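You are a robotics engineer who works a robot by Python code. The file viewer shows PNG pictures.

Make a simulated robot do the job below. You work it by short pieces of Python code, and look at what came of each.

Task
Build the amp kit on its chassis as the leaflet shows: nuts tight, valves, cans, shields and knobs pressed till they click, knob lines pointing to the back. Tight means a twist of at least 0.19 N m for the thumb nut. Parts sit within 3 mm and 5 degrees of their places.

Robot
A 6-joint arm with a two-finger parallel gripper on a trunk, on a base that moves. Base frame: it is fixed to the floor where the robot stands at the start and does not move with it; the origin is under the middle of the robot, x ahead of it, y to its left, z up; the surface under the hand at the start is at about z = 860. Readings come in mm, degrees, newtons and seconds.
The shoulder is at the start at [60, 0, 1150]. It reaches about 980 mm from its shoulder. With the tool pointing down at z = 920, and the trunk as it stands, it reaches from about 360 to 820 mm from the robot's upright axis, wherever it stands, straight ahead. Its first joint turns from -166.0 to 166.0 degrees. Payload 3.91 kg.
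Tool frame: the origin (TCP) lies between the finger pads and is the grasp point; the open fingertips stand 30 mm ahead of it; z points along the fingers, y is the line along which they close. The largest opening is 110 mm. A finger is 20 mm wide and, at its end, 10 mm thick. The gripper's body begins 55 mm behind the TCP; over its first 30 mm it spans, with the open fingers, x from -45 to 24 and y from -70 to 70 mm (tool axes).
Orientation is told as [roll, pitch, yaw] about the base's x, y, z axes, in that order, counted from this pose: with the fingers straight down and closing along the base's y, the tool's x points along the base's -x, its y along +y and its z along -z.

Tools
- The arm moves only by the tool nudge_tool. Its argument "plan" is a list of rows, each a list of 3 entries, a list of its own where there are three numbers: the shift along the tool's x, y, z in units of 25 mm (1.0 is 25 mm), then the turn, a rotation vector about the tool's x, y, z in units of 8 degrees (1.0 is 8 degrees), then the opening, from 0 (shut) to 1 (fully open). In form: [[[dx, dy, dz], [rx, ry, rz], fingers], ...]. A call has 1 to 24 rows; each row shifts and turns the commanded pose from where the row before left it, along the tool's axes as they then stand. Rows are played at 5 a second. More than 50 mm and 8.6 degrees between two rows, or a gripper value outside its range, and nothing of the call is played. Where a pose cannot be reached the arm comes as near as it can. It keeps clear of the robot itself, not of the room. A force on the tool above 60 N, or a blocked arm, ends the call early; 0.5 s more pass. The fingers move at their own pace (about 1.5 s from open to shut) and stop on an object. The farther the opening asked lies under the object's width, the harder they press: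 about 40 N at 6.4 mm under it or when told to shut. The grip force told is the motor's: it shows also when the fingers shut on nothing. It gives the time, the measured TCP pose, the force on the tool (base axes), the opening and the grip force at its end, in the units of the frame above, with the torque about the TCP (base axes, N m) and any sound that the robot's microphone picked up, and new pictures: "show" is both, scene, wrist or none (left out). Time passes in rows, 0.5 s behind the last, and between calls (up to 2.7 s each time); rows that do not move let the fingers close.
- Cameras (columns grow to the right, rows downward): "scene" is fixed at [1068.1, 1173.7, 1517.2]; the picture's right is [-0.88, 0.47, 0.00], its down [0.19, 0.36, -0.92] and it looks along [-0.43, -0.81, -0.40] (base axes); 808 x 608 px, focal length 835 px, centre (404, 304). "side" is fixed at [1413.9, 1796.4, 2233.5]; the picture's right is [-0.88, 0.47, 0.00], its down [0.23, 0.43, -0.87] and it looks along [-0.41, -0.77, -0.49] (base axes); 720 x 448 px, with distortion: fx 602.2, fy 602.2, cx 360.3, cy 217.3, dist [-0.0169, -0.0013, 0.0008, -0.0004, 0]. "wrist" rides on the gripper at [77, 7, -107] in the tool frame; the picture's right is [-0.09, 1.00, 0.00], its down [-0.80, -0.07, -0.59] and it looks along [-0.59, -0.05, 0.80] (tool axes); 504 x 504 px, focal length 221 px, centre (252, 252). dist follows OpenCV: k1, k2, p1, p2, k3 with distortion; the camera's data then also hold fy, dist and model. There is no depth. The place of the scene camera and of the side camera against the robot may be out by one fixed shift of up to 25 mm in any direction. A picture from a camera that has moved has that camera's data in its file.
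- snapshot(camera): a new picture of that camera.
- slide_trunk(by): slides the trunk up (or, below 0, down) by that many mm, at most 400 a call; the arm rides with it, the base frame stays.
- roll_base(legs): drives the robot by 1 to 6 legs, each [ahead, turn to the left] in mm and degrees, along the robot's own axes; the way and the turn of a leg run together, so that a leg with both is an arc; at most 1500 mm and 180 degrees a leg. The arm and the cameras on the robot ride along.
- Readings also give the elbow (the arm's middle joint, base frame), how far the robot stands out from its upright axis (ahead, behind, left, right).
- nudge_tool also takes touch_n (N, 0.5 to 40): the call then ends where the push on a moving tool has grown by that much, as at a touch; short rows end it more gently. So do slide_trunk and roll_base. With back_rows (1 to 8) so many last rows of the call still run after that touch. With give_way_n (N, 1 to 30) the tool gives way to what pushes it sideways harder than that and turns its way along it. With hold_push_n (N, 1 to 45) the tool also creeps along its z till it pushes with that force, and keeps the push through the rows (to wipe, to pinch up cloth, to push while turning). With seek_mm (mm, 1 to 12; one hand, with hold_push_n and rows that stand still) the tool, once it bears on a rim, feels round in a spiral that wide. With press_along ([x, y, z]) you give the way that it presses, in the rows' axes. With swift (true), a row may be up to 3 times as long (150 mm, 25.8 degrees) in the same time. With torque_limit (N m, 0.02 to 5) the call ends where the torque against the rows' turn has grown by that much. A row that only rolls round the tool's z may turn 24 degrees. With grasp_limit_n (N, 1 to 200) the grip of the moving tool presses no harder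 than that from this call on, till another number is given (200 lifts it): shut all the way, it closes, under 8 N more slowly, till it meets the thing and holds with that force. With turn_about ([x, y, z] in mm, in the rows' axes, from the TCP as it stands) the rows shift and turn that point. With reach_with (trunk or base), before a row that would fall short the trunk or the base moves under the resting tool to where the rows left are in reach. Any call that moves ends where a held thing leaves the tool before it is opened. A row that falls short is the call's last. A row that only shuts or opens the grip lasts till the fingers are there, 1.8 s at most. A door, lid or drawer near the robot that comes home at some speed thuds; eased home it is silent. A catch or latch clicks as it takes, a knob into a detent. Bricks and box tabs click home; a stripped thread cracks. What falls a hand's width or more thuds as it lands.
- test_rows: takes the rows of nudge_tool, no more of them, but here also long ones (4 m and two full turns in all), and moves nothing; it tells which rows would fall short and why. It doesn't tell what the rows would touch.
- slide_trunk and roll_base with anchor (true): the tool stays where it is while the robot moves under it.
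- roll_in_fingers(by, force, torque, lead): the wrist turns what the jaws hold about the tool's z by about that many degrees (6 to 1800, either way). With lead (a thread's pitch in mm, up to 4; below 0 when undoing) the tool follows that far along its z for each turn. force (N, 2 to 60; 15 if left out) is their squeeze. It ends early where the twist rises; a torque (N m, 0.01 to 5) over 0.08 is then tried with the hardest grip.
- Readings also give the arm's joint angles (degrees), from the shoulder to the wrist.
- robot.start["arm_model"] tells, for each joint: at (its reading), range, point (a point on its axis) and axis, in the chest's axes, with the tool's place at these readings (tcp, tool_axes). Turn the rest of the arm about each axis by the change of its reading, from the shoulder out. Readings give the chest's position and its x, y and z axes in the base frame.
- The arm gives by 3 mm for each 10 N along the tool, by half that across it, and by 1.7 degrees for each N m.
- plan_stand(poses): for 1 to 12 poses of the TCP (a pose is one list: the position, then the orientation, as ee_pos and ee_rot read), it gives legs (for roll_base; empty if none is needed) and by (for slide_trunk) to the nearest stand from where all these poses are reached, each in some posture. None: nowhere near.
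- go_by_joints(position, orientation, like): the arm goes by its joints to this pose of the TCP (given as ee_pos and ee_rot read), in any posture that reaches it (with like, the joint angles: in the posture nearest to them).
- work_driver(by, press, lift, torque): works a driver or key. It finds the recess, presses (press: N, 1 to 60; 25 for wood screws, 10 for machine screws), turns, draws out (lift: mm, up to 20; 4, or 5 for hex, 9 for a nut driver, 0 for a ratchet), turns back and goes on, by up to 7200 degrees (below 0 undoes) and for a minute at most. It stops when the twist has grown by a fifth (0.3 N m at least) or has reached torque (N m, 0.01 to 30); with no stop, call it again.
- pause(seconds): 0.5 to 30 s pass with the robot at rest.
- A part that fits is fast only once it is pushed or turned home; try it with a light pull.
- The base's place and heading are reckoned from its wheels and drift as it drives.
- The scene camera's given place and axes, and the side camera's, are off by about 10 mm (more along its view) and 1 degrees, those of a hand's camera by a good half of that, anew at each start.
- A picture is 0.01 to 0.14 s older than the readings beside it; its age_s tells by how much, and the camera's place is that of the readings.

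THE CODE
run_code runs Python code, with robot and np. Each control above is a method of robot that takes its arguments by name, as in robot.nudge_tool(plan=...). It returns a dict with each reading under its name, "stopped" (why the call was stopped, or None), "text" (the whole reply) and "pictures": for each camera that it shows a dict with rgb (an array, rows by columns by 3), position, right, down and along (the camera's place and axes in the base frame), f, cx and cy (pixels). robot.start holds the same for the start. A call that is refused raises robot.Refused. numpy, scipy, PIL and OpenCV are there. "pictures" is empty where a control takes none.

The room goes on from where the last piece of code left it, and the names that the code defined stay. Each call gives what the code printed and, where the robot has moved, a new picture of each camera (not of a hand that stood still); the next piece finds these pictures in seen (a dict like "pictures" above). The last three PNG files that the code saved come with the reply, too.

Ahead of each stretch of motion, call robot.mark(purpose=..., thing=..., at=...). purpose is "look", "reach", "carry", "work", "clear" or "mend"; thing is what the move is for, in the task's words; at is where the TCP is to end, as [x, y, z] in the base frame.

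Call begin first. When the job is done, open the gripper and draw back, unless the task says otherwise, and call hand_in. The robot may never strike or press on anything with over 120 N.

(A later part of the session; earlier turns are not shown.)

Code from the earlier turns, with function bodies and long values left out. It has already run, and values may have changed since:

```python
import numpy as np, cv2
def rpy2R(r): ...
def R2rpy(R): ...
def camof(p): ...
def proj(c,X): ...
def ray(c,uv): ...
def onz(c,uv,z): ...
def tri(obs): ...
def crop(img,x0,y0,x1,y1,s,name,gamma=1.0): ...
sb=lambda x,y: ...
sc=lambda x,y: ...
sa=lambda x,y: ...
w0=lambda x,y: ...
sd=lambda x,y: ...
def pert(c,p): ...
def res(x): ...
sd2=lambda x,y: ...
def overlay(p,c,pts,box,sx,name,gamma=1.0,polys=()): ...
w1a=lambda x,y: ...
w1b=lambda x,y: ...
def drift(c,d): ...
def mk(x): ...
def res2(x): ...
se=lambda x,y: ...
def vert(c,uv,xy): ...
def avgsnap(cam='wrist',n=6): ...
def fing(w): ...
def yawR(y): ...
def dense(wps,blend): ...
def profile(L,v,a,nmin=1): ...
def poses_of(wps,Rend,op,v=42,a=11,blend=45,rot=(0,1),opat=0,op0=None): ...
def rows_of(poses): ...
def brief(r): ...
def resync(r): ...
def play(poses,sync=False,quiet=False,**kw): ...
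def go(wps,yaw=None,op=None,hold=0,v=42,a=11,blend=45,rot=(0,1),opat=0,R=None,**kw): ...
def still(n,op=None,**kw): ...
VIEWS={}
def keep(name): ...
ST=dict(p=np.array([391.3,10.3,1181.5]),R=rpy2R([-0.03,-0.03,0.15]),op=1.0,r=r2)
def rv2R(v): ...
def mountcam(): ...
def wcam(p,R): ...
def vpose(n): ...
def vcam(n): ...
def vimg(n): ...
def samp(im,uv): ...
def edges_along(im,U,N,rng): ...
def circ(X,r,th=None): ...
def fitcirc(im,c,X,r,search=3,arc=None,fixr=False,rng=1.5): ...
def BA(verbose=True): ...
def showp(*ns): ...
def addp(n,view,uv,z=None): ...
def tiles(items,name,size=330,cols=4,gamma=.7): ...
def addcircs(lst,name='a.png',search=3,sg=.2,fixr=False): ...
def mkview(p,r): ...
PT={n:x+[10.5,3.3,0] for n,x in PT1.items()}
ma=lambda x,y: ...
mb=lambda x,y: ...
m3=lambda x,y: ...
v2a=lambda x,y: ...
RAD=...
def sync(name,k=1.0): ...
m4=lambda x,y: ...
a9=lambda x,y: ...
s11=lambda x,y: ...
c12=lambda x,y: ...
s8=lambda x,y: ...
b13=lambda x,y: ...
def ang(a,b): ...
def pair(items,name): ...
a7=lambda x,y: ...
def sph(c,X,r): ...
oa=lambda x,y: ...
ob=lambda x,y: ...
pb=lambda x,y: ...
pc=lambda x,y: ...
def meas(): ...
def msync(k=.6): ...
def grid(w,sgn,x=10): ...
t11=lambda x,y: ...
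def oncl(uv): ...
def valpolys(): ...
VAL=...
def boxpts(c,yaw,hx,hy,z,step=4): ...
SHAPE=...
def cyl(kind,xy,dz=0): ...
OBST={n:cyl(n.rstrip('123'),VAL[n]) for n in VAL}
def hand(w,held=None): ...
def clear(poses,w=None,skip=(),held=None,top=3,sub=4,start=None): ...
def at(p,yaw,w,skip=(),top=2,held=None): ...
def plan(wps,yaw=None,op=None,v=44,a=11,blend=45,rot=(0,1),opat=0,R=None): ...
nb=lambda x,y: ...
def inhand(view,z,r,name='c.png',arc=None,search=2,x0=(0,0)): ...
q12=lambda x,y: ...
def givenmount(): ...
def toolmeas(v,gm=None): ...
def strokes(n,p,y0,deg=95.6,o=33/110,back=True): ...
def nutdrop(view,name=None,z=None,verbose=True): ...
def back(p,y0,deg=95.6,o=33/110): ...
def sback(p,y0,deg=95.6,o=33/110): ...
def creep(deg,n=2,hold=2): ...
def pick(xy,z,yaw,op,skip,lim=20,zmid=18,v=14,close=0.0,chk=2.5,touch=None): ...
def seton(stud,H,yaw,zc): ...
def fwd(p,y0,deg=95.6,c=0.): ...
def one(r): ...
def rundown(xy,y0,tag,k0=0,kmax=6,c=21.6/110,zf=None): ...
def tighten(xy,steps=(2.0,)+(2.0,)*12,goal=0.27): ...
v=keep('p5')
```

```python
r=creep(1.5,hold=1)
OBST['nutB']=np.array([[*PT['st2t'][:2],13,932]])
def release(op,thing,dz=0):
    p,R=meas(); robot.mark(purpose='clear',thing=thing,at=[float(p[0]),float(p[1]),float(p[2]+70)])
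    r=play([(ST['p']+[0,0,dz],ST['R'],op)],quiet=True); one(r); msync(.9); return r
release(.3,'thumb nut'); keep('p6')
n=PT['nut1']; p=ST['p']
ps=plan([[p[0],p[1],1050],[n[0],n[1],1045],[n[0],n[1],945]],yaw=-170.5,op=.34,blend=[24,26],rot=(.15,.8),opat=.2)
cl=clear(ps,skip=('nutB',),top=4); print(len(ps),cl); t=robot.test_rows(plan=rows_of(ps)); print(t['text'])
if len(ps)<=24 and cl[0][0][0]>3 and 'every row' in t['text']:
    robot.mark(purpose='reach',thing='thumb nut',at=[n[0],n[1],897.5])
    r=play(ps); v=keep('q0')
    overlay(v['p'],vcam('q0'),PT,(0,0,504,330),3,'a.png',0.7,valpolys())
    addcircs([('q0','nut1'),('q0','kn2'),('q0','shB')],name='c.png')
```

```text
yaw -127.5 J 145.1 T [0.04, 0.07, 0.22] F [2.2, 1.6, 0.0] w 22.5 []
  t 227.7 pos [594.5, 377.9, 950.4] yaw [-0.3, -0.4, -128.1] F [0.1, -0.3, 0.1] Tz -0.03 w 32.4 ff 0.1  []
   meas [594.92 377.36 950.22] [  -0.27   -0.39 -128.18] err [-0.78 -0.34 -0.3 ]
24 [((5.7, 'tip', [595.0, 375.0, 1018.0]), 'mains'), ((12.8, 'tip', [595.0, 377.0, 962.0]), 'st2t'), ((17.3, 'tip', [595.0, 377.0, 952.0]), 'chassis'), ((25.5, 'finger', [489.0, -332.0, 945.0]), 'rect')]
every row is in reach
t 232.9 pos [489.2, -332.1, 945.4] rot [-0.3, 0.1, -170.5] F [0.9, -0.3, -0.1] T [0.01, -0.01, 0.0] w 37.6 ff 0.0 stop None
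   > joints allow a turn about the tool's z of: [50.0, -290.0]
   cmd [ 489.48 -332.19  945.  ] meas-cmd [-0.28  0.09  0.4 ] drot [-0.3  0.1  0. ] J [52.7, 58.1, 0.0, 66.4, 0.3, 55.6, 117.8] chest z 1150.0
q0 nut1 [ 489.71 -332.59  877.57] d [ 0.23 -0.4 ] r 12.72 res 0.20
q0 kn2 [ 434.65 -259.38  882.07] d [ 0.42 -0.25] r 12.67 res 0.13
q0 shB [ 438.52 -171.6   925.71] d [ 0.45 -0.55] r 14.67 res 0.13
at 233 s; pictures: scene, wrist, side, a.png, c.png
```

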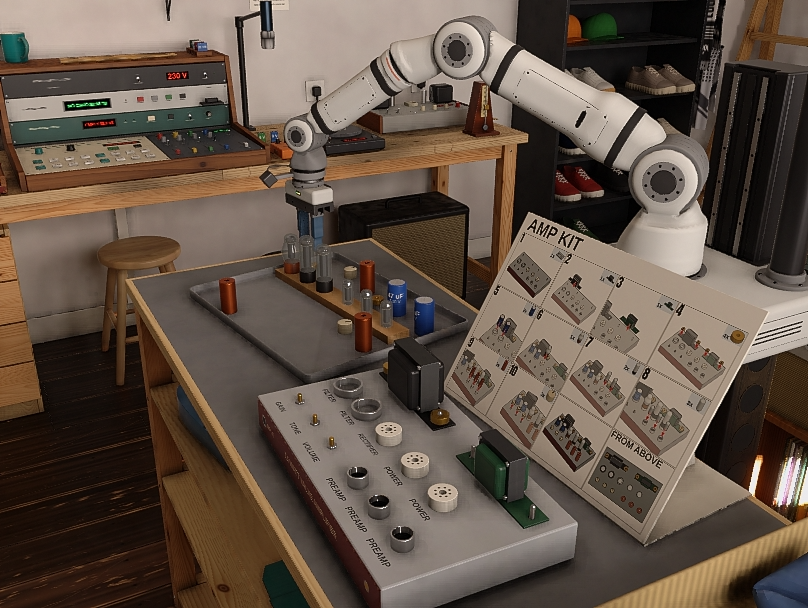

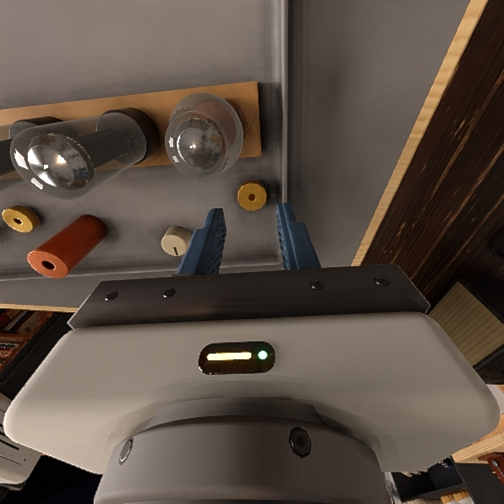

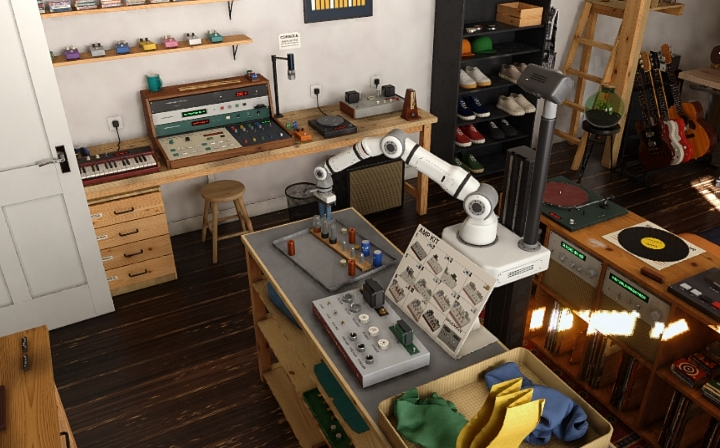

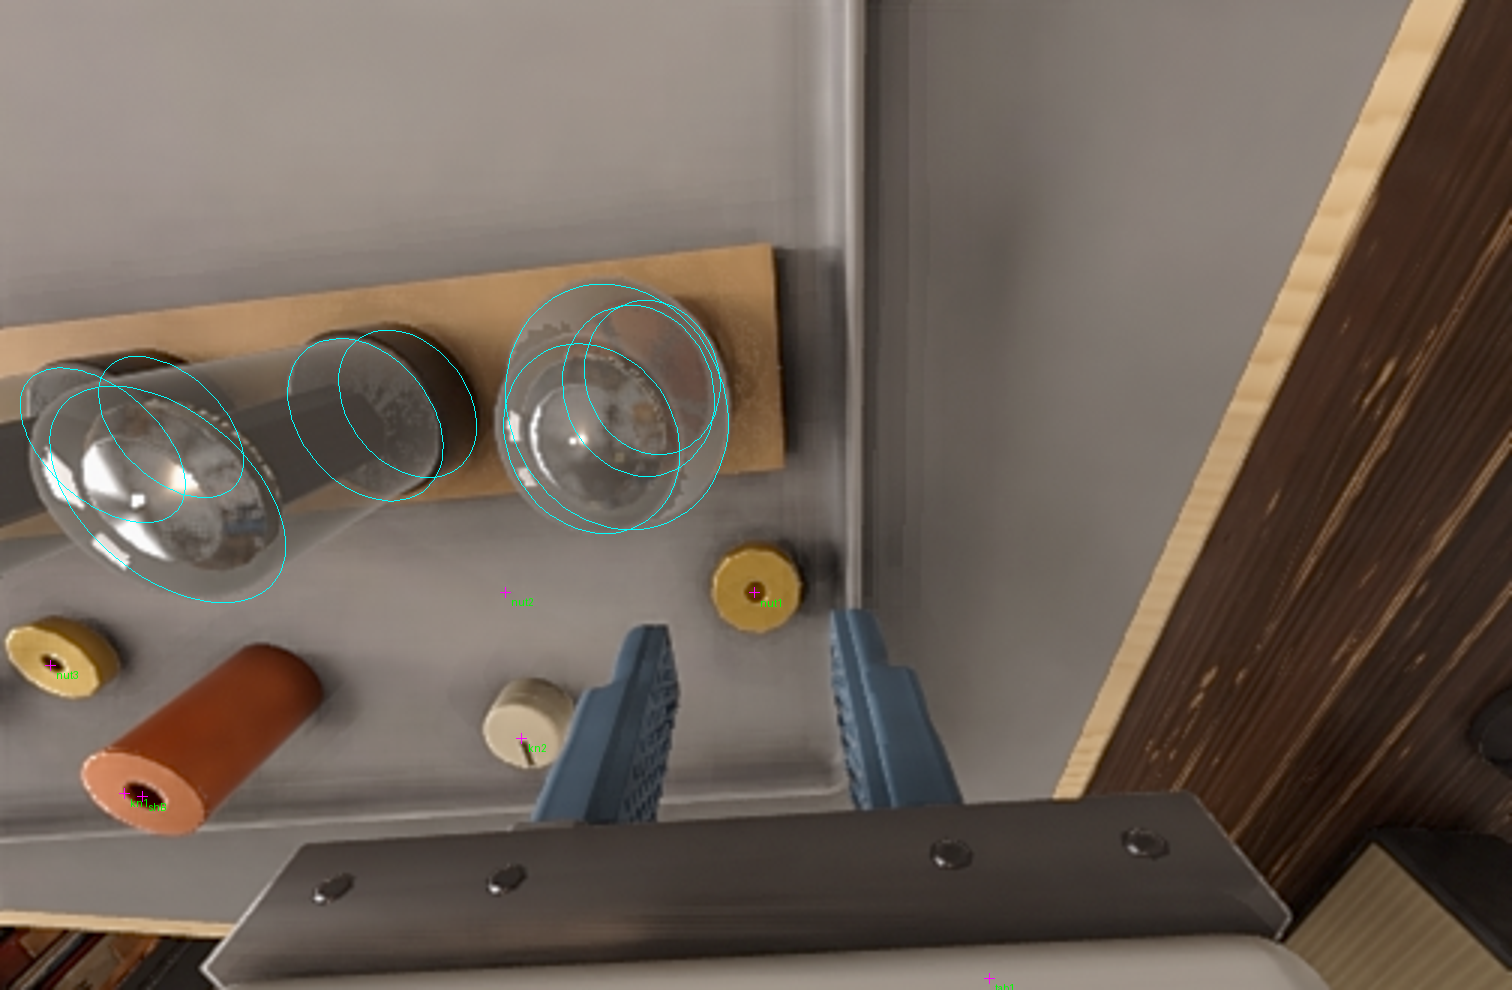

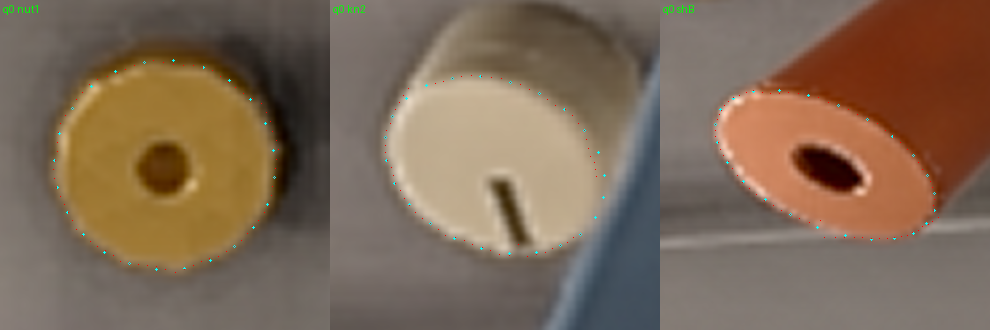

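```python
import inspect
from PIL import Image
im=vimg('q0'); print(im.shape, im.dtype)
Image.fromarray(np.clip(im,0,255).astype(np.uint8)).resize((1008,1008),Image.LANCZOS).save('a.png')
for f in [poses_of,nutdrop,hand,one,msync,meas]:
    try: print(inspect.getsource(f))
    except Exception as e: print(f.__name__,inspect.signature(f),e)
print(SHAPE)
```

```text
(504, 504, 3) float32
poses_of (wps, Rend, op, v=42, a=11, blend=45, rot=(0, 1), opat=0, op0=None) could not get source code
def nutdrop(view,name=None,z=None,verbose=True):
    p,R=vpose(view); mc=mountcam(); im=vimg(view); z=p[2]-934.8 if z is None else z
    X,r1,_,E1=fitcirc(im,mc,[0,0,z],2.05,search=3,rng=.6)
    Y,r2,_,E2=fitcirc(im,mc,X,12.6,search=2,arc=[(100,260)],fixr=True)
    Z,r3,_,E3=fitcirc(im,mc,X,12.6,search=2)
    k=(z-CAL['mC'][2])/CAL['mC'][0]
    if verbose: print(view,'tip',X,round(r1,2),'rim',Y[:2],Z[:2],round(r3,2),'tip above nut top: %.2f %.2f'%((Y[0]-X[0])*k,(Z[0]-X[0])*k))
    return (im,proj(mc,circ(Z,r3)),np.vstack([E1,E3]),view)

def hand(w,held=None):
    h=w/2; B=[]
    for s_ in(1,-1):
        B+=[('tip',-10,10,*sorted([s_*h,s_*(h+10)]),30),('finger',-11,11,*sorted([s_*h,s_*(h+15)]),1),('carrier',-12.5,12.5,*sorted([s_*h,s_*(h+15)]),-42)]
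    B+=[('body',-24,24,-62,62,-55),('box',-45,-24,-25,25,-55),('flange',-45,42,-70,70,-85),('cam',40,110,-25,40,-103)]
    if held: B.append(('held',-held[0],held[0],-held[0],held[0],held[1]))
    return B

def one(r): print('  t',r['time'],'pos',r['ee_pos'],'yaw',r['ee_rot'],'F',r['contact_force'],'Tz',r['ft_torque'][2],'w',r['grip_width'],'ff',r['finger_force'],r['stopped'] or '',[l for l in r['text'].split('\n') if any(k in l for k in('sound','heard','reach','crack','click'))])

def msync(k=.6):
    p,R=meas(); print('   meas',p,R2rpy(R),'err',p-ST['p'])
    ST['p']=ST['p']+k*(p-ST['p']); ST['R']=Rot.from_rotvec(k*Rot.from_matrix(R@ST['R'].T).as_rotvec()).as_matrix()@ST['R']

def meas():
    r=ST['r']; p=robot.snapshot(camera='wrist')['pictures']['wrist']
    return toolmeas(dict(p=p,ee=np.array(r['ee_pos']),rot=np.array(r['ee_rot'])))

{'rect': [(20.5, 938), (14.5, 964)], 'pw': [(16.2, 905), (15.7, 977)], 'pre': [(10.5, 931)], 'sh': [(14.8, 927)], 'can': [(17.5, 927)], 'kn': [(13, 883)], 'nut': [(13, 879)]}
at 233 s; pictures: a.png
```

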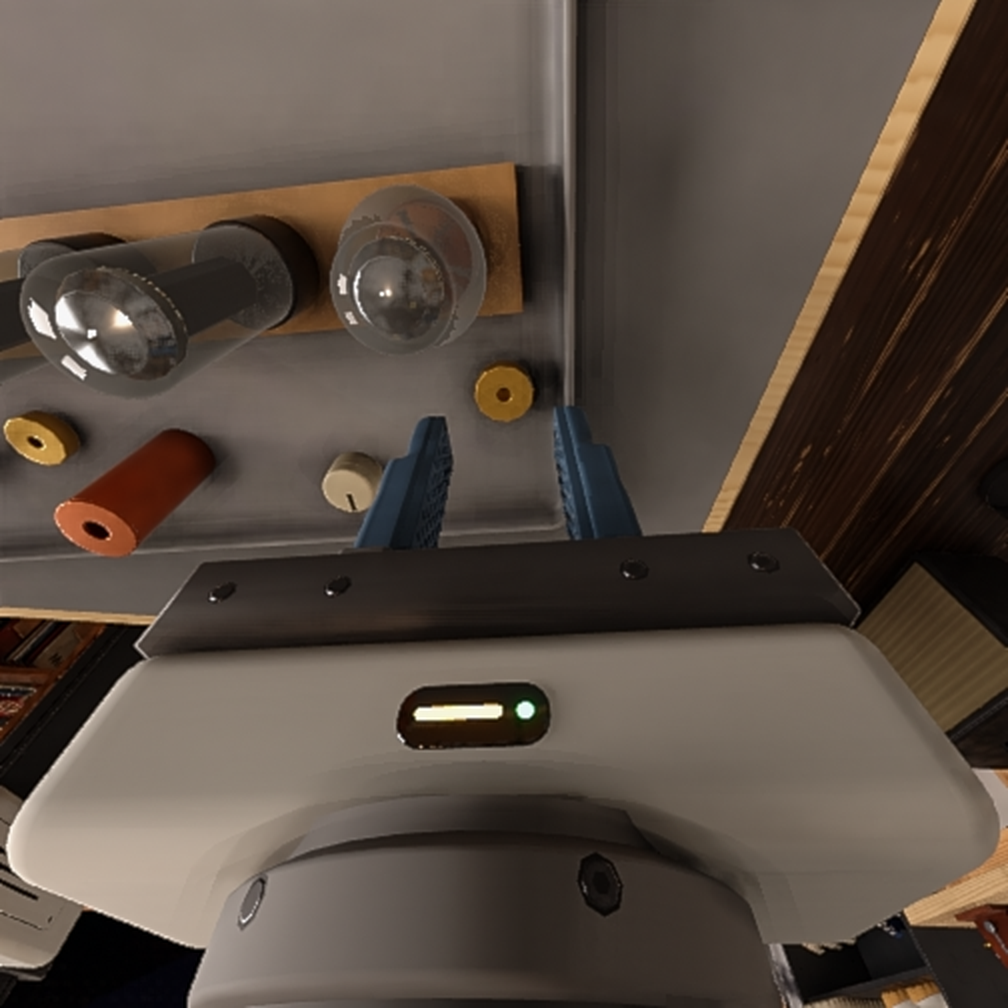

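```python
BA(False); showp('nut1','nut3')
c=vcam('q0')
for uv in [(280,20),(284,20),(287,20),(281,150),(284,150),(287,150),(281,200),(284,200),(287,200)]:
    print(uv,[onz(c,uv,z)[:2].round(1) for z in (865,875,885)])
im=vimg('q0'); a=(255*(np.clip(im,0,255)/255.)**.7).astype(np.uint8)
Image.fromarray(a[130:280,210:330]).resize((840,1050),Image.BICUBIC).save('a.png')
print(np.round(im[170,274:296].mean(1)))
print(np.round(im[40,274:296].mean(1)))
```

```text
nut1 [ 489.51 -332.36  877.5 ] sd [0.29 0.31 0.55] ['v0', 'v1', 'v2', 'p0', 'q0']
nut3 [ 446.76 -111.54  877.5 ] sd [0.23 0.25 0.54] ['S', 'v0', 'D', 'v1', 'v2', 'n0', 'p0']
(280, 20) [array([ 601.1, -340.9]), array([ 599.4, -340.3]), array([ 597.6, -339.6])]
(284, 20) [array([ 601.3, -343.4]), array([ 599.5, -342.6]), array([ 597.8, -341.8])]
(287, 20) [array([ 601.4, -345.2]), array([ 599.7, -344.4]), array([ 597.9, -343.5])]
(281, 150) [array([ 527.1, -353.2]), array([ 529.1, -352. ]), array([ 531.2, -350.7])]
(284, 150) [array([ 527.3, -355.7]), array([ 529.3, -354.3]), array([ 531.3, -352.9])]
(287, 150) [array([ 527.5, -358.1]), array([ 529.5, -356.6]), array([ 531.5, -355.1])]
(281, 200) [array([ 484. , -360.1]), array([ 488.2, -358.5]), array([ 492.4, -356.9])]
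(284, 200) [array([ 484.2, -362.9]), array([ 488.4, -361.1]), array([ 492.6, -359.4])]
(287, 200) [array([ 484.4, -365.7]), array([ 488.6, -363.8]), array([ 492.8, -361.9])]
[ 67.  69.  73.  77.  81.  79.  73.  69.  91. 106.  96.  82.  82.  46.  27.  29.  30.  39.  38.  44.  44.  44.]
[129. 136. 143. 136. 127. 124. 121. 134. 159. 137. 113.  86.  73.  68.  30.  26.  30.  30.  31.  39.  46.  47.]
at 233 s; pictures: a.png
```

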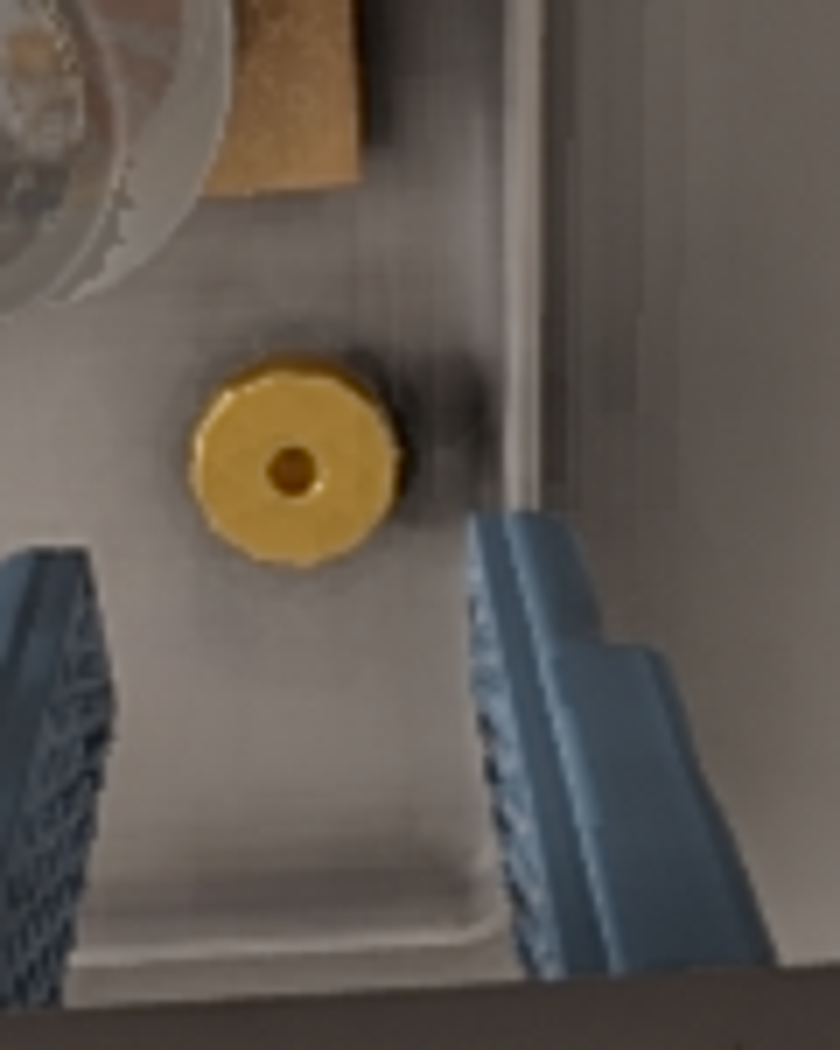

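```python
a_=onz(c,(281.6,200),885)[:2]; b_=onz(c,(281.6,20),885)[:2]; u=(b_-a_)/np.linalg.norm(b_-a_); nrm=np.array([u[1],-u[0]]); print(u,np.degrees(np.arctan2(u[1],u[0])),(a_-PT['nut1'][:2])@nrm)
OBST['rim']=np.array([[*(a_+u*t+nrm*2),2,885] for t in np.arange(-60,80,1.5)])
for k in('rect','pw1','pw2'): print(k,VAL[k],OBST[k])
for yaw in(-125,-120,-115,-110,-105,-100):
    for w in(32,34): print(yaw,w,at([*PT['nut1'][:2],897.3],yaw,w,skip=('nut1',),top=3))
```

```text
[0.99 0.16] 9.099626396543611 25.161000353952904
rect [ 541.8 -304. ] [[ 541.8 -304.    20.5  938. ]
 [ 541.8 -304.    14.5  964. ]]
pw1 [ 531.5 -244.7] [[ 531.5 -244.7   16.2  905. ]
 [ 531.5 -244.7   15.7  977. ]]
pw2 [ 521.5 -184.7] [[ 521.5 -184.7   16.2  905. ]
 [ 521.5 -184.7   15.7  977. ]]
-125 32 [('rim', 0.0, 'tip'), ('rack', 8.8, 'tip'), ('rect', 14.7, 'body')]
-125 34 [('rim', -0.8, 'tip'), ('rack', 8.1, 'tip'), ('rect', 14.7, 'body')]
-120 32 [('rim', 1.0, 'tip'), ('rack', 8.1, 'tip'), ('rect', 12.2, 'body')]
-120 34 [('rim', 0.5, 'tip'), ('rack', 7.4, 'tip'), ('rect', 12.2, 'body')]
-115 32 [('rim', 2.3, 'tip'), ('rack', 7.3, 'tip'), ('rect', 9.3, 'body')]
-115 34 [('rim', 1.7, 'tip'), ('rack', 6.4, 'tip'), ('rect', 9.3, 'body')]
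-110 32 [('rim', 3.8, 'tip'), ('rect', 6.0, 'body'), ('rack', 6.8, 'tip')]
-110 34 [('rim', 3.3, 'tip'), ('rect', 6.0, 'body'), ('rack', 6.1, 'tip')]
-105 32 [('rect', 2.4, 'body'), ('rim', 5.4, 'tip'), ('rack', 6.7, 'tip')]
-105 34 [('rect', 2.4, 'body'), ('rim', 5.0, 'tip'), ('rack', 5.7, 'tip')]
-100 32 [('rect', -1.5, 'body'), ('rack', 6.5, 'tip'), ('rim', 7.2, 'tip')]
-100 34 [('rect', -1.5, 'body'), ('rack', 5.6, 'tip'), ('rim', 6.9, 'tip')]
at 233 s; pictures: none, as the robot has not moved
```

```python
sync('q0',.7)
xy=PT['nut1'][:2]
robot.mark(purpose='reach',thing='thumb nut',at=[float(xy[0]),float(xy[1]),897.3])
ps=poses_of([[xy[0],xy[1],918]],yawR(-111),33/110,v=5,a=2.5,rot=(0,.9))
print(len(ps),clear(ps,skip=('nut1',)))
print([ (round(p[2],1),round(R2rpy(R)[2],1)) for p,R,o in ps])
print(robot.test_rows(plan=rows_of(ps))['text'] if 'rows_of' in globals() else '')
```

```text
at [ 489.15 -332.32  944.89] [  -0.2     0.09 -170.49]
10 [((4.4, 'tip', [490.0, -332.0, 918.0]), 'rim'), ((8.9, 'tip', [490.0, -332.0, 918.0]), 'rack'), ((11.2, 'body', [490.0, -332.0, 918.0]), 'rect')]
[(np.float64(943.9), np.float64(-168.1)), (np.float64(941.3), np.float64(-161.6)), (np.float64(938.0), np.float64(-153.6)), (np.float64(934.7), np.float64(-145.5)), (np.float64(931.4), np.float64(-137.4)), (np.float64(928.2), np.float64(-129.4)), (np.float64(924.9), np.float64(-121.3)), (np.float64(921.6), np.float64(-113.3)), (np.float64(919.0), np.float64(-111.0)), (np.float64(918.0), np.float64(-111.0))]
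every row is in reach
at 233 s; pictures: scene, wrist, side
```

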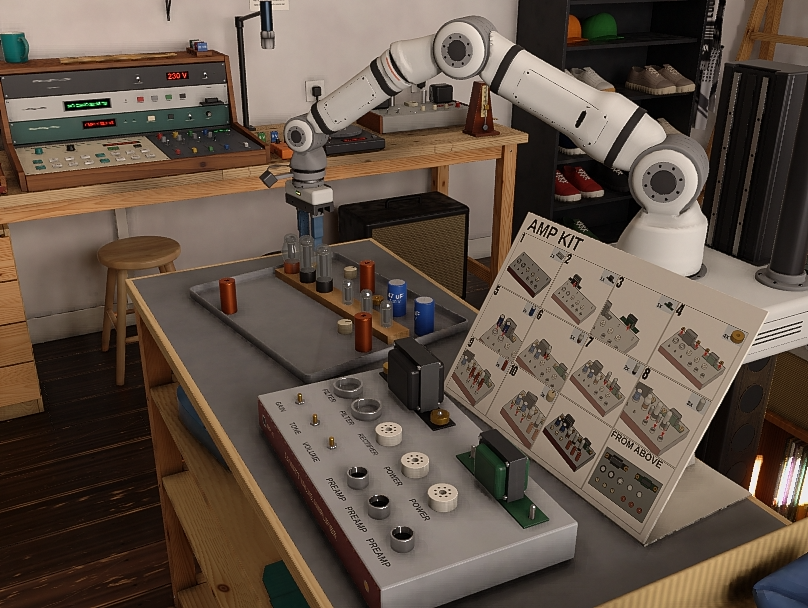

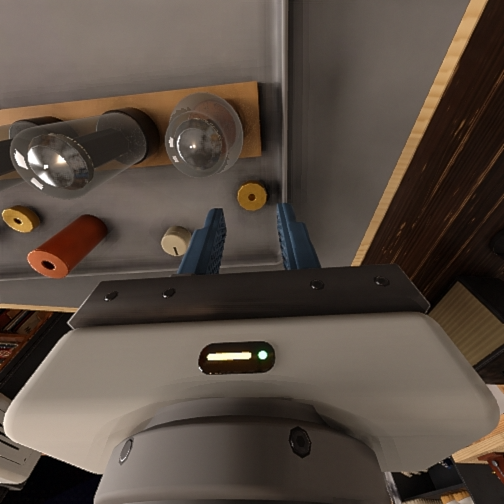

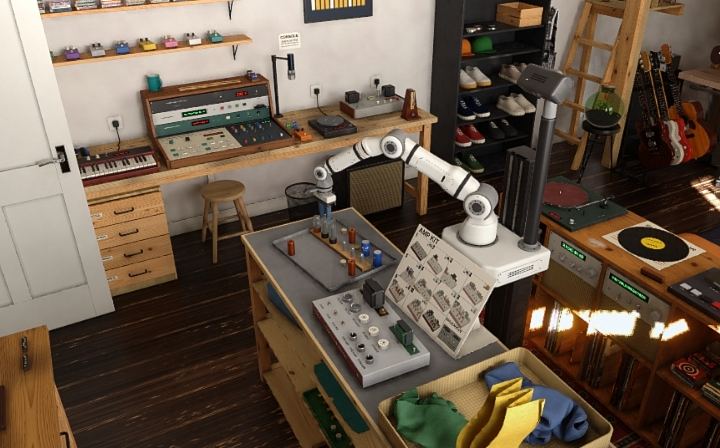

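```python
r=play(ps); keep('q1'); p,R=vpose('q1'); print(p,R2rpy(R))
H=inhand('q1',p[2]-877.5,3.1)
print(p+R@H)
```

```text
t 235.1 pos [488.4, -332.3, 917.8] rot [0.0, -0.2, -111.1] F [-0.1, -0.7, -0.2] T [-0.01, -0.04, 0.01] w 32.6 ff 0.0 stop None
   > joints allow a turn about the tool's z of: [110.0, -230.0]
   cmd [ 489.51 -332.36  918.  ] meas-cmd [-1.11  0.06 -0.2 ] drot [ 0.  -0.2 -0.1] J [52.5, 60.3, 0.0, 66.7, -0.2, 53.0, 58.8] chest z 1149.9
[ 488.57 -332.08  918.06] [  -0.02   -0.16 -111.07]
   in hand [ 0.76  0.61 40.56] r 3.03 res 0.09
[ 489.35 -331.69  877.5 ]
at 235 s; pictures: scene, wrist, side, c.png
```

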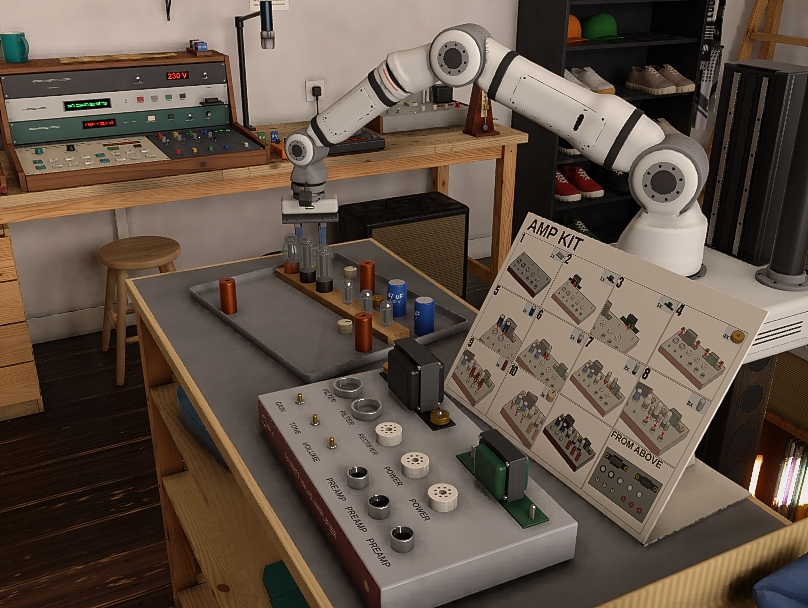

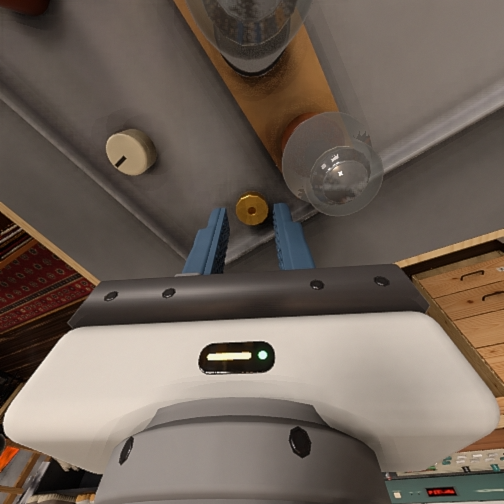

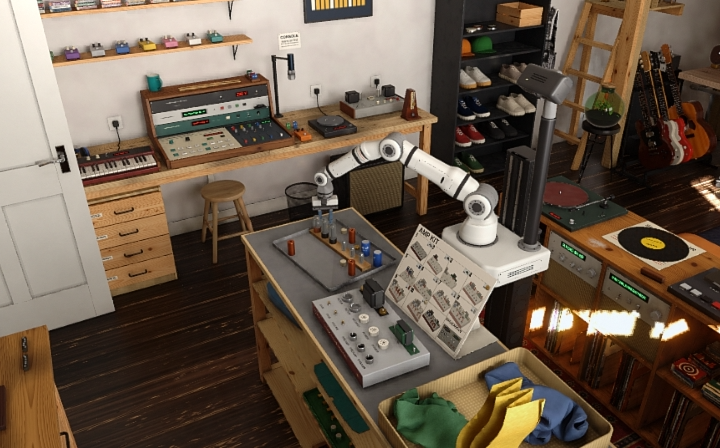

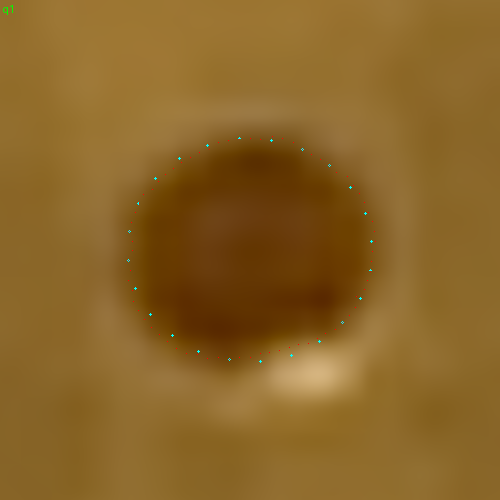

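```python
sync('q1',.9); xy=(p+R@H)[:2]
ps=poses_of([[xy[0],xy[1],908],[xy[0],xy[1],897.3]],yawR(-111),33/110,v=5,a=3,blend=4,rot=(0,.5))
ps+=[ps[-1],(ps[-1][0],ps[-1][1],0.)]
r=play(ps,grasp_limit_n=20,touch_n=6); keep('q2'); p,R=vpose('q2'); zt=p[2]-877.5; print(p,zt)
H=inhand('q2',zt,3.1)
```

```text
at [ 488.66 -332.11  918.05] [  -0.02   -0.14 -111.06]
t 237.5 pos [488.5, -331.5, 896.5] rot [-0.1, -0.2, -111.2] F [-0.6, -0.1, 0.8] T [-0.01, 0.02, 0.01] w 24.6 ff 17.9 stop None
   > mean force: [0.1, 0.11, 0.13]
   > joints allow a turn about the tool's z of: [110.0, -230.0]
   cmd [ 489.35 -331.69  897.3 ] meas-cmd [-0.85  0.19 -0.8 ] drot [-0.1 -0.2 -0.2] J [52.5, 62.1, 0.0, 66.4, -0.3, 51.4, 59.1] chest z 1150.2
[ 488.91 -331.32  897.52] 20.02411639371269
   in hand [-0.17 -0.12 20.02] r 3.10 res 0.09
at 238 s; pictures: scene, wrist, side, c.png
```

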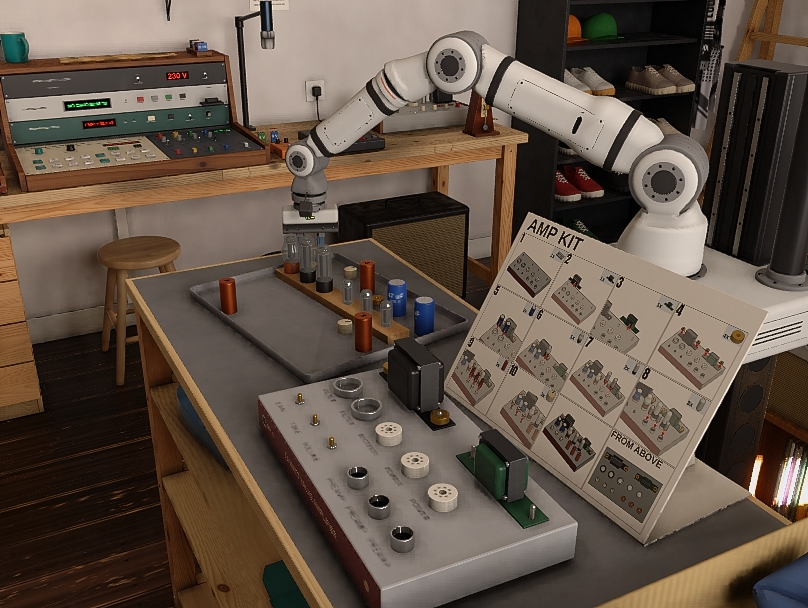

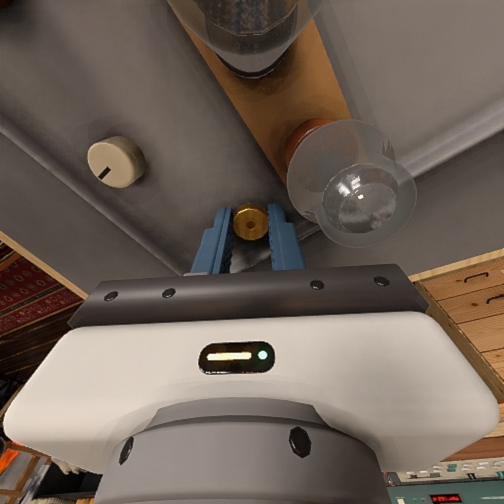

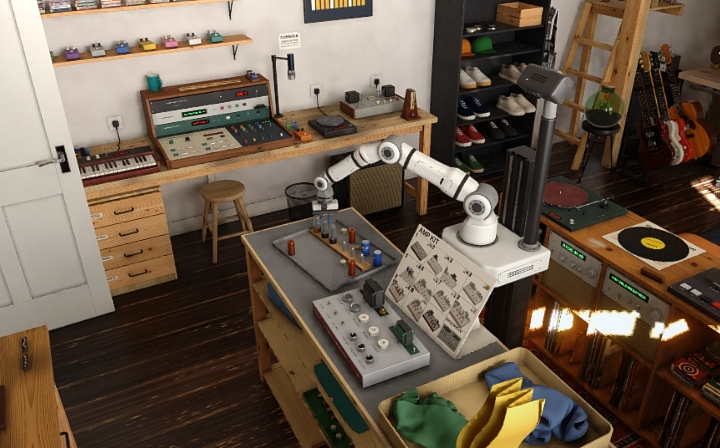

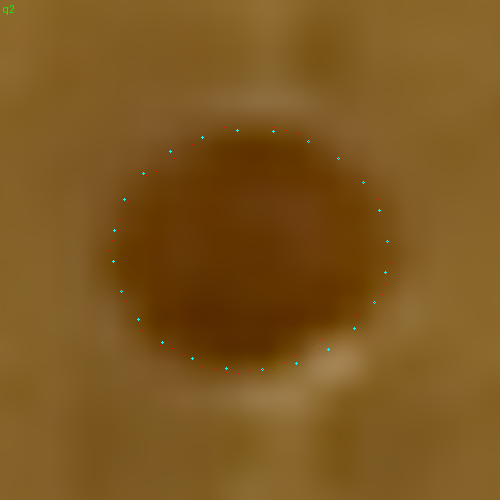

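```python
del OBST['nut1']; sync('q2',.5)
zc=934.8+zt+13.1; s=PT['st3t']; print(s,zc)
p0=ST['p']
robot.mark(purpose='carry',thing='thumb nut',at=[float(s[0]),float(s[1]),954.])
ps=plan([[p0[0],p0[1],1035],[s[0],s[1],1055],[s[0],s[1],zc+5]],yaw=-44,op=0.,v=49,a=14,blend=45,rot=(.15,.8))
print(len(ps),clear(ps,w=25,held=(13,34),skip=('st3t',),top=5))
print(robot.test_rows(plan=rows_of(ps[:24]))['text'])
```

```text
at [ 489.13 -331.5   897.41] [  -0.04   -0.1  -111.1 ]
[598.86 463.4  931.41] 967.9241163937127
24 [((4.3, 'finger', [599.0, 463.0, 975.0]), 'output'), ((6.1, 'body', [489.0, -332.0, 899.0]), 'rect'), ((6.1, 'tip', [489.0, -332.0, 899.0]), 'rim'), ((10.2, 'tip', [489.0, -332.0, 911.0]), 'rack'), ((25.5, 'cam', [489.0, -332.0, 899.0]), 'pw1')]
every row is in reach
at 238 s; pictures: scene, wrist, side
```

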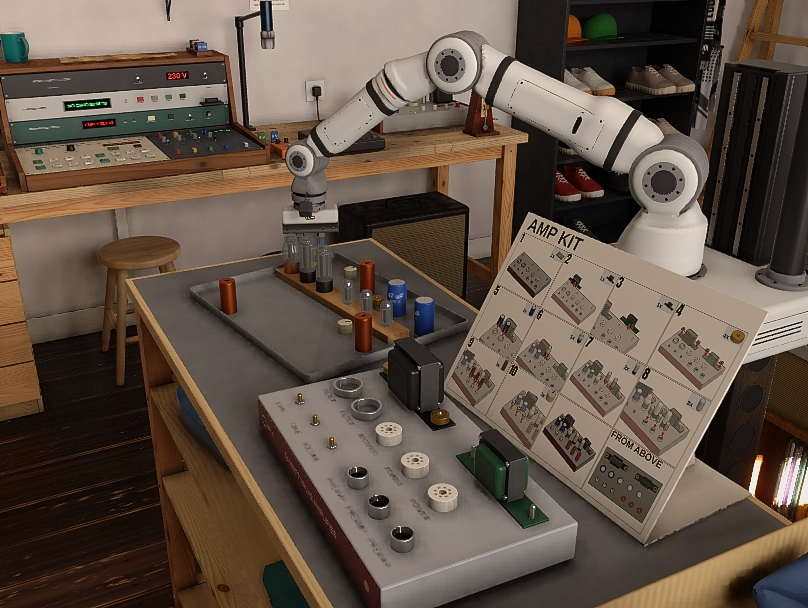

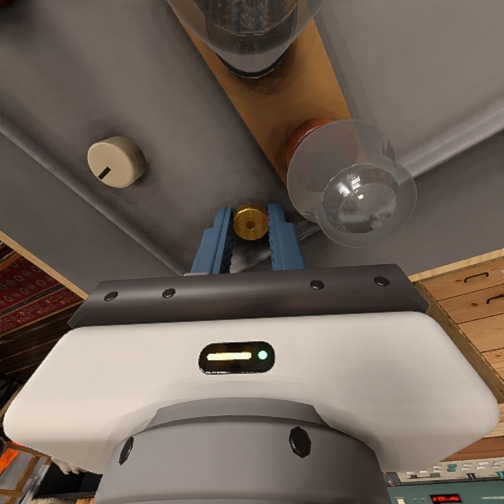

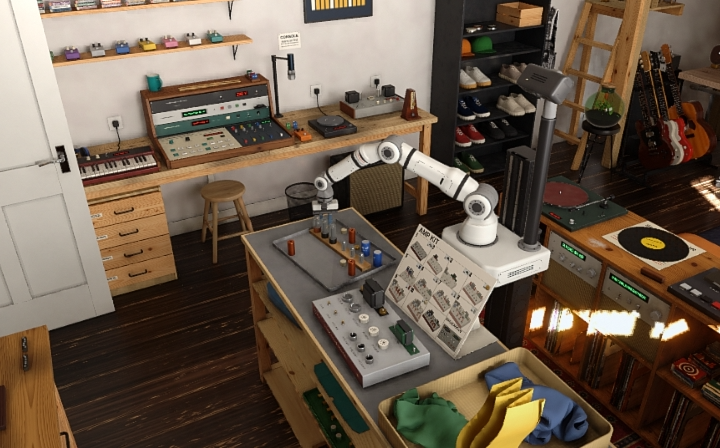

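```python
r=play(ps); keep('q3'); H=inhand('q3',zt,3.1)
overlay(VIEWS['q3']['p'],vcam('q3'),{k:PT[k] for k in['oct1','oct2','oct3','cl1','cl2','nov1','nov2','nov3','st3t','st4t','sh3t']},None,2,'a.png') if False else None
c=vcam('q3'); print({k:proj(c,PT[k]).round(0) for k in RAD if k in PT})
```

```text
t 242.7 pos [598.2, 462.2, 974.5] rot [0.1, -0.1, -44.1] F [-0.1, -0.1, 0.1] T [0.01, 0.0, 0.01] w 24.6 ff 18.0 stop None
   > joints allow a turn about the tool's z of: [100.0, -240.0]
   cmd [598.86 463.4  972.92] meas-cmd [-0.66 -1.2   1.58] drot [ 0.1 -0.1 -0.1] J [-25.5, 42.7, 0.0, 93.3, -0.2, 44.0, 69.8] chest z 1150.2
   in hand [-0.24  0.05 20.02] r 3.04 res 0.09
{'shA': array([101., 430.]), 'shB': array([-41., 395.]), 'shC': array([ 55., 372.]), 'can1': array([-41., 372.]), 'can2': array([-43., 347.]), 'kn1': array([-42., 352.]), 'kn2': array([-24., 384.]), 'kn3': array([ 62., 362.]), 'nut1': array([  4., 399.]), 'nut2': array([  5., 388.]), 'nut3': array([ -6., 358.]), 'nut4': array([ 58., 372.]), 'oct1': array([252., 303.]), 'oct2': array([305., 265.]), 'oct3': array([374., 217.]), 'mh1': array([102., 382.]), 'mh2': array([114., 353.]), 'oh2': array([ 82., 389.]), 'nov1': array([344., 303.]), 'nov2': array([398., 273.]), 'nov3': array([467., 235.]), 'cl1': array([185., 348.]), 'cl2': array([213., 328.]), 'oh1': array([ 73., 406.])}
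at 243 s; pictures: scene, wrist, side, c.png
```

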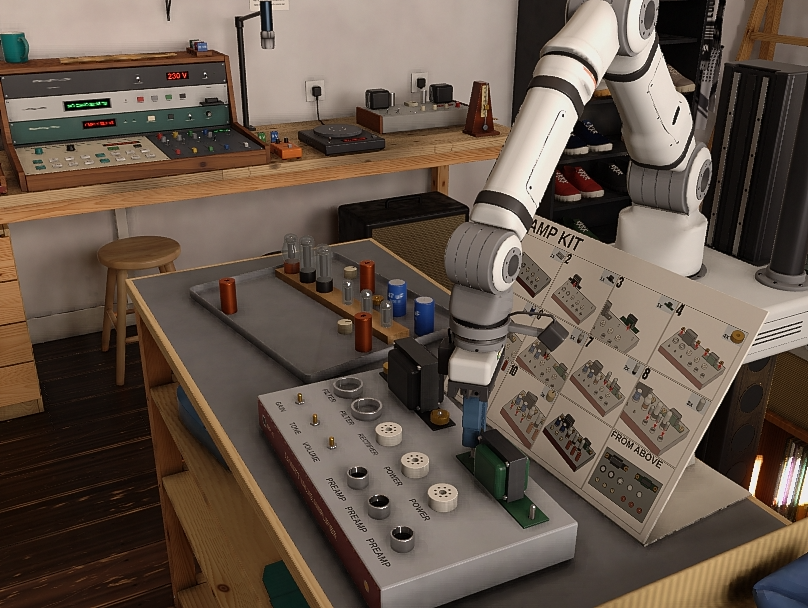

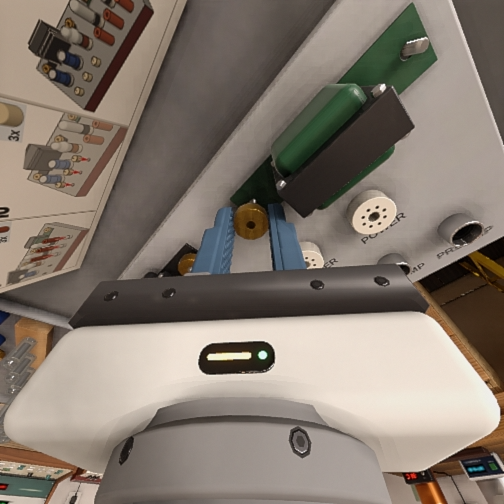

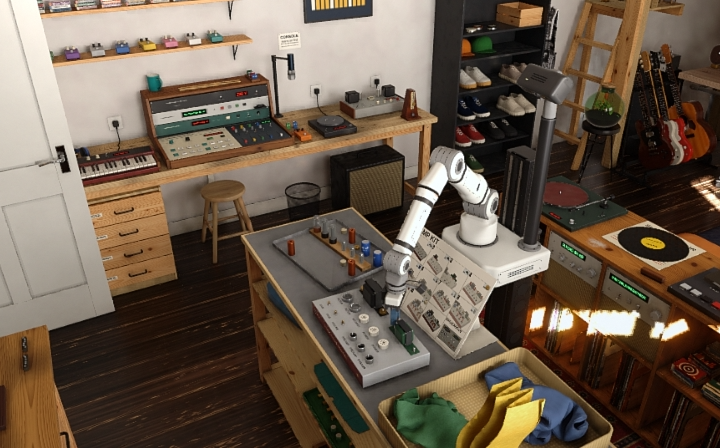

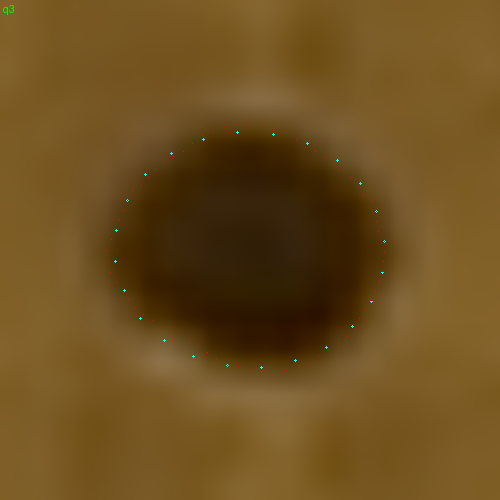

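```python
print(RAD)
addcircs([('q3','oct3'),('q3','nov3')],'a.png',search=3); BA(False)
print(vpose('q3')[0],R2rpy(vpose('q3')[1]),toolmeas(VIEWS['q3'])[0]); showp('st3t','st4t','oct3')
c=vcam('q3'); im=vimg('q3')
tiles([(im,proj(c,np.vstack([circ([*PT[k][:2],z],3) for z in (918,934.8)])),None,k) for k in('st3t','st4t')],'b.png',size=450,cols=2)
```

```text
{'shA': 14.6, 'shB': 14.6, 'shC': 14.6, 'can1': 15, 'can2': 15, 'kn1': 13, 'kn2': 13, 'kn3': 13, 'nut1': 12.7, 'nut2': 12.7, 'nut3': 12.7, 'nut4': 12.7, 'oct1': 17, 'oct2': 17, 'oct3': 17, 'mh1': 3.5, 'mh2': 3.5, 'oh2': 3.5, 'nov1': 10.9, 'nov2': 10.9, 'nov3': 10.9, 'cl1': 18, 'cl2': 18, 'oh1': 3.7}
q3 oct3 [677.04 522.94 929.57] d [0.04 0.24] r 16.98 res 0.11
q3 nov3 [750.59 565.25 930.85] d [0.38 0.17] r 10.64 res 0.19
[597.84 462.47 974.04] [  0.09  -0.13 -44.07] [597.84 462.61 974.12]
st3t [598.87 463.42 931.41] sd [0.24 0.25 0.54] ['S', 'D', 'v1', 'm3', 'm4', 'o2', 'o3']
st4t [603.67 593.52 931.47] sd [0.32 0.32 0.55] ['S', 'D', 'o2', 'o3']
oct3 [677.02 522.78 929.54] sd [0.28 0.3  0.54] ['S', 'D', 'v1', 'm3', 'v2', 'm4', 'p2', 'q3']
at 243 s; pictures: a.png, b.png
```

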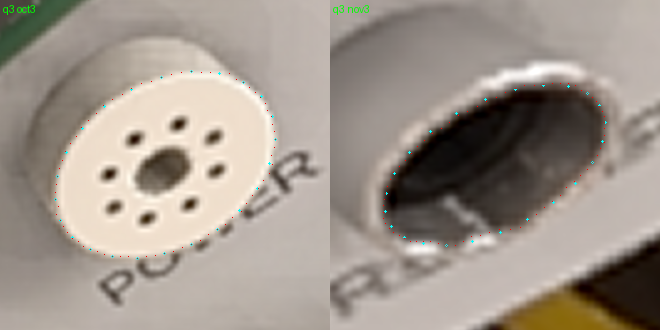

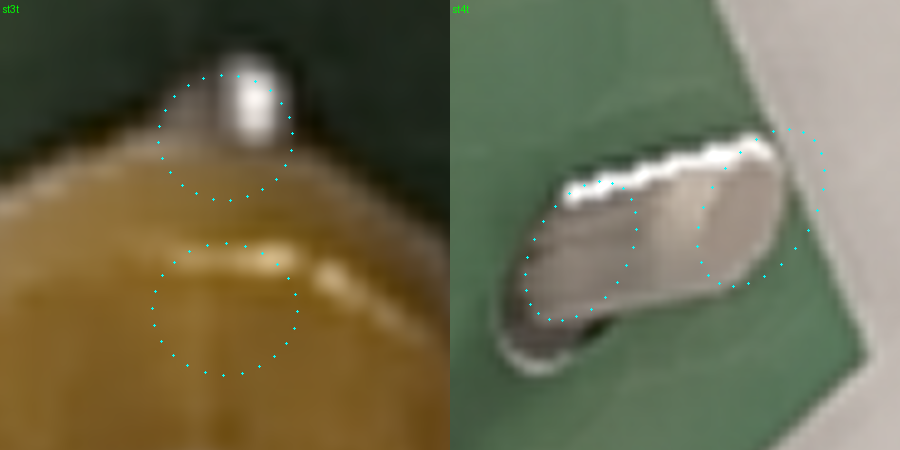

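```python
sync('q3',.9)
r=seton(PT['st3t'],H,-44,zc); keep('q4'); t=nutdrop('q4'); tiles([t],'a.png',size=500,gamma=.6)
```

```text
at [597.94 462.56 973.93] [  0.08  -0.12 -44.07]
t 244.9 pos [598.7, 463.9, 955.4] rot [0.0, -0.2, -44.1] F [-1.3, -1.5, -0.5] T [-0.02, 0.04, 0.02] w 24.6 ff 18.8 stop None
   > joints allow a turn about the tool's z of: [100.0, -240.0]
   cmd [598.66 463.55 953.92] meas-cmd [0.04 0.35 1.48] drot [ 0.  -0.2 -0.1] J [-25.6, 44.6, 0.0, 93.1, -0.3, 42.3, 70.0] chest z 1150.2
   meas [599.15 464.29 954.96] [ -0.03  -0.18 -44.05] target [598.66 463.55]
q4 tip [-0.03  0.01 20.17] 2.01 rim [ 0.37 -0.04] [ 0.15 -0.05] 12.44 tip above nut top: 0.71 0.31
at 245 s; pictures: scene, wrist, side, a.png
```

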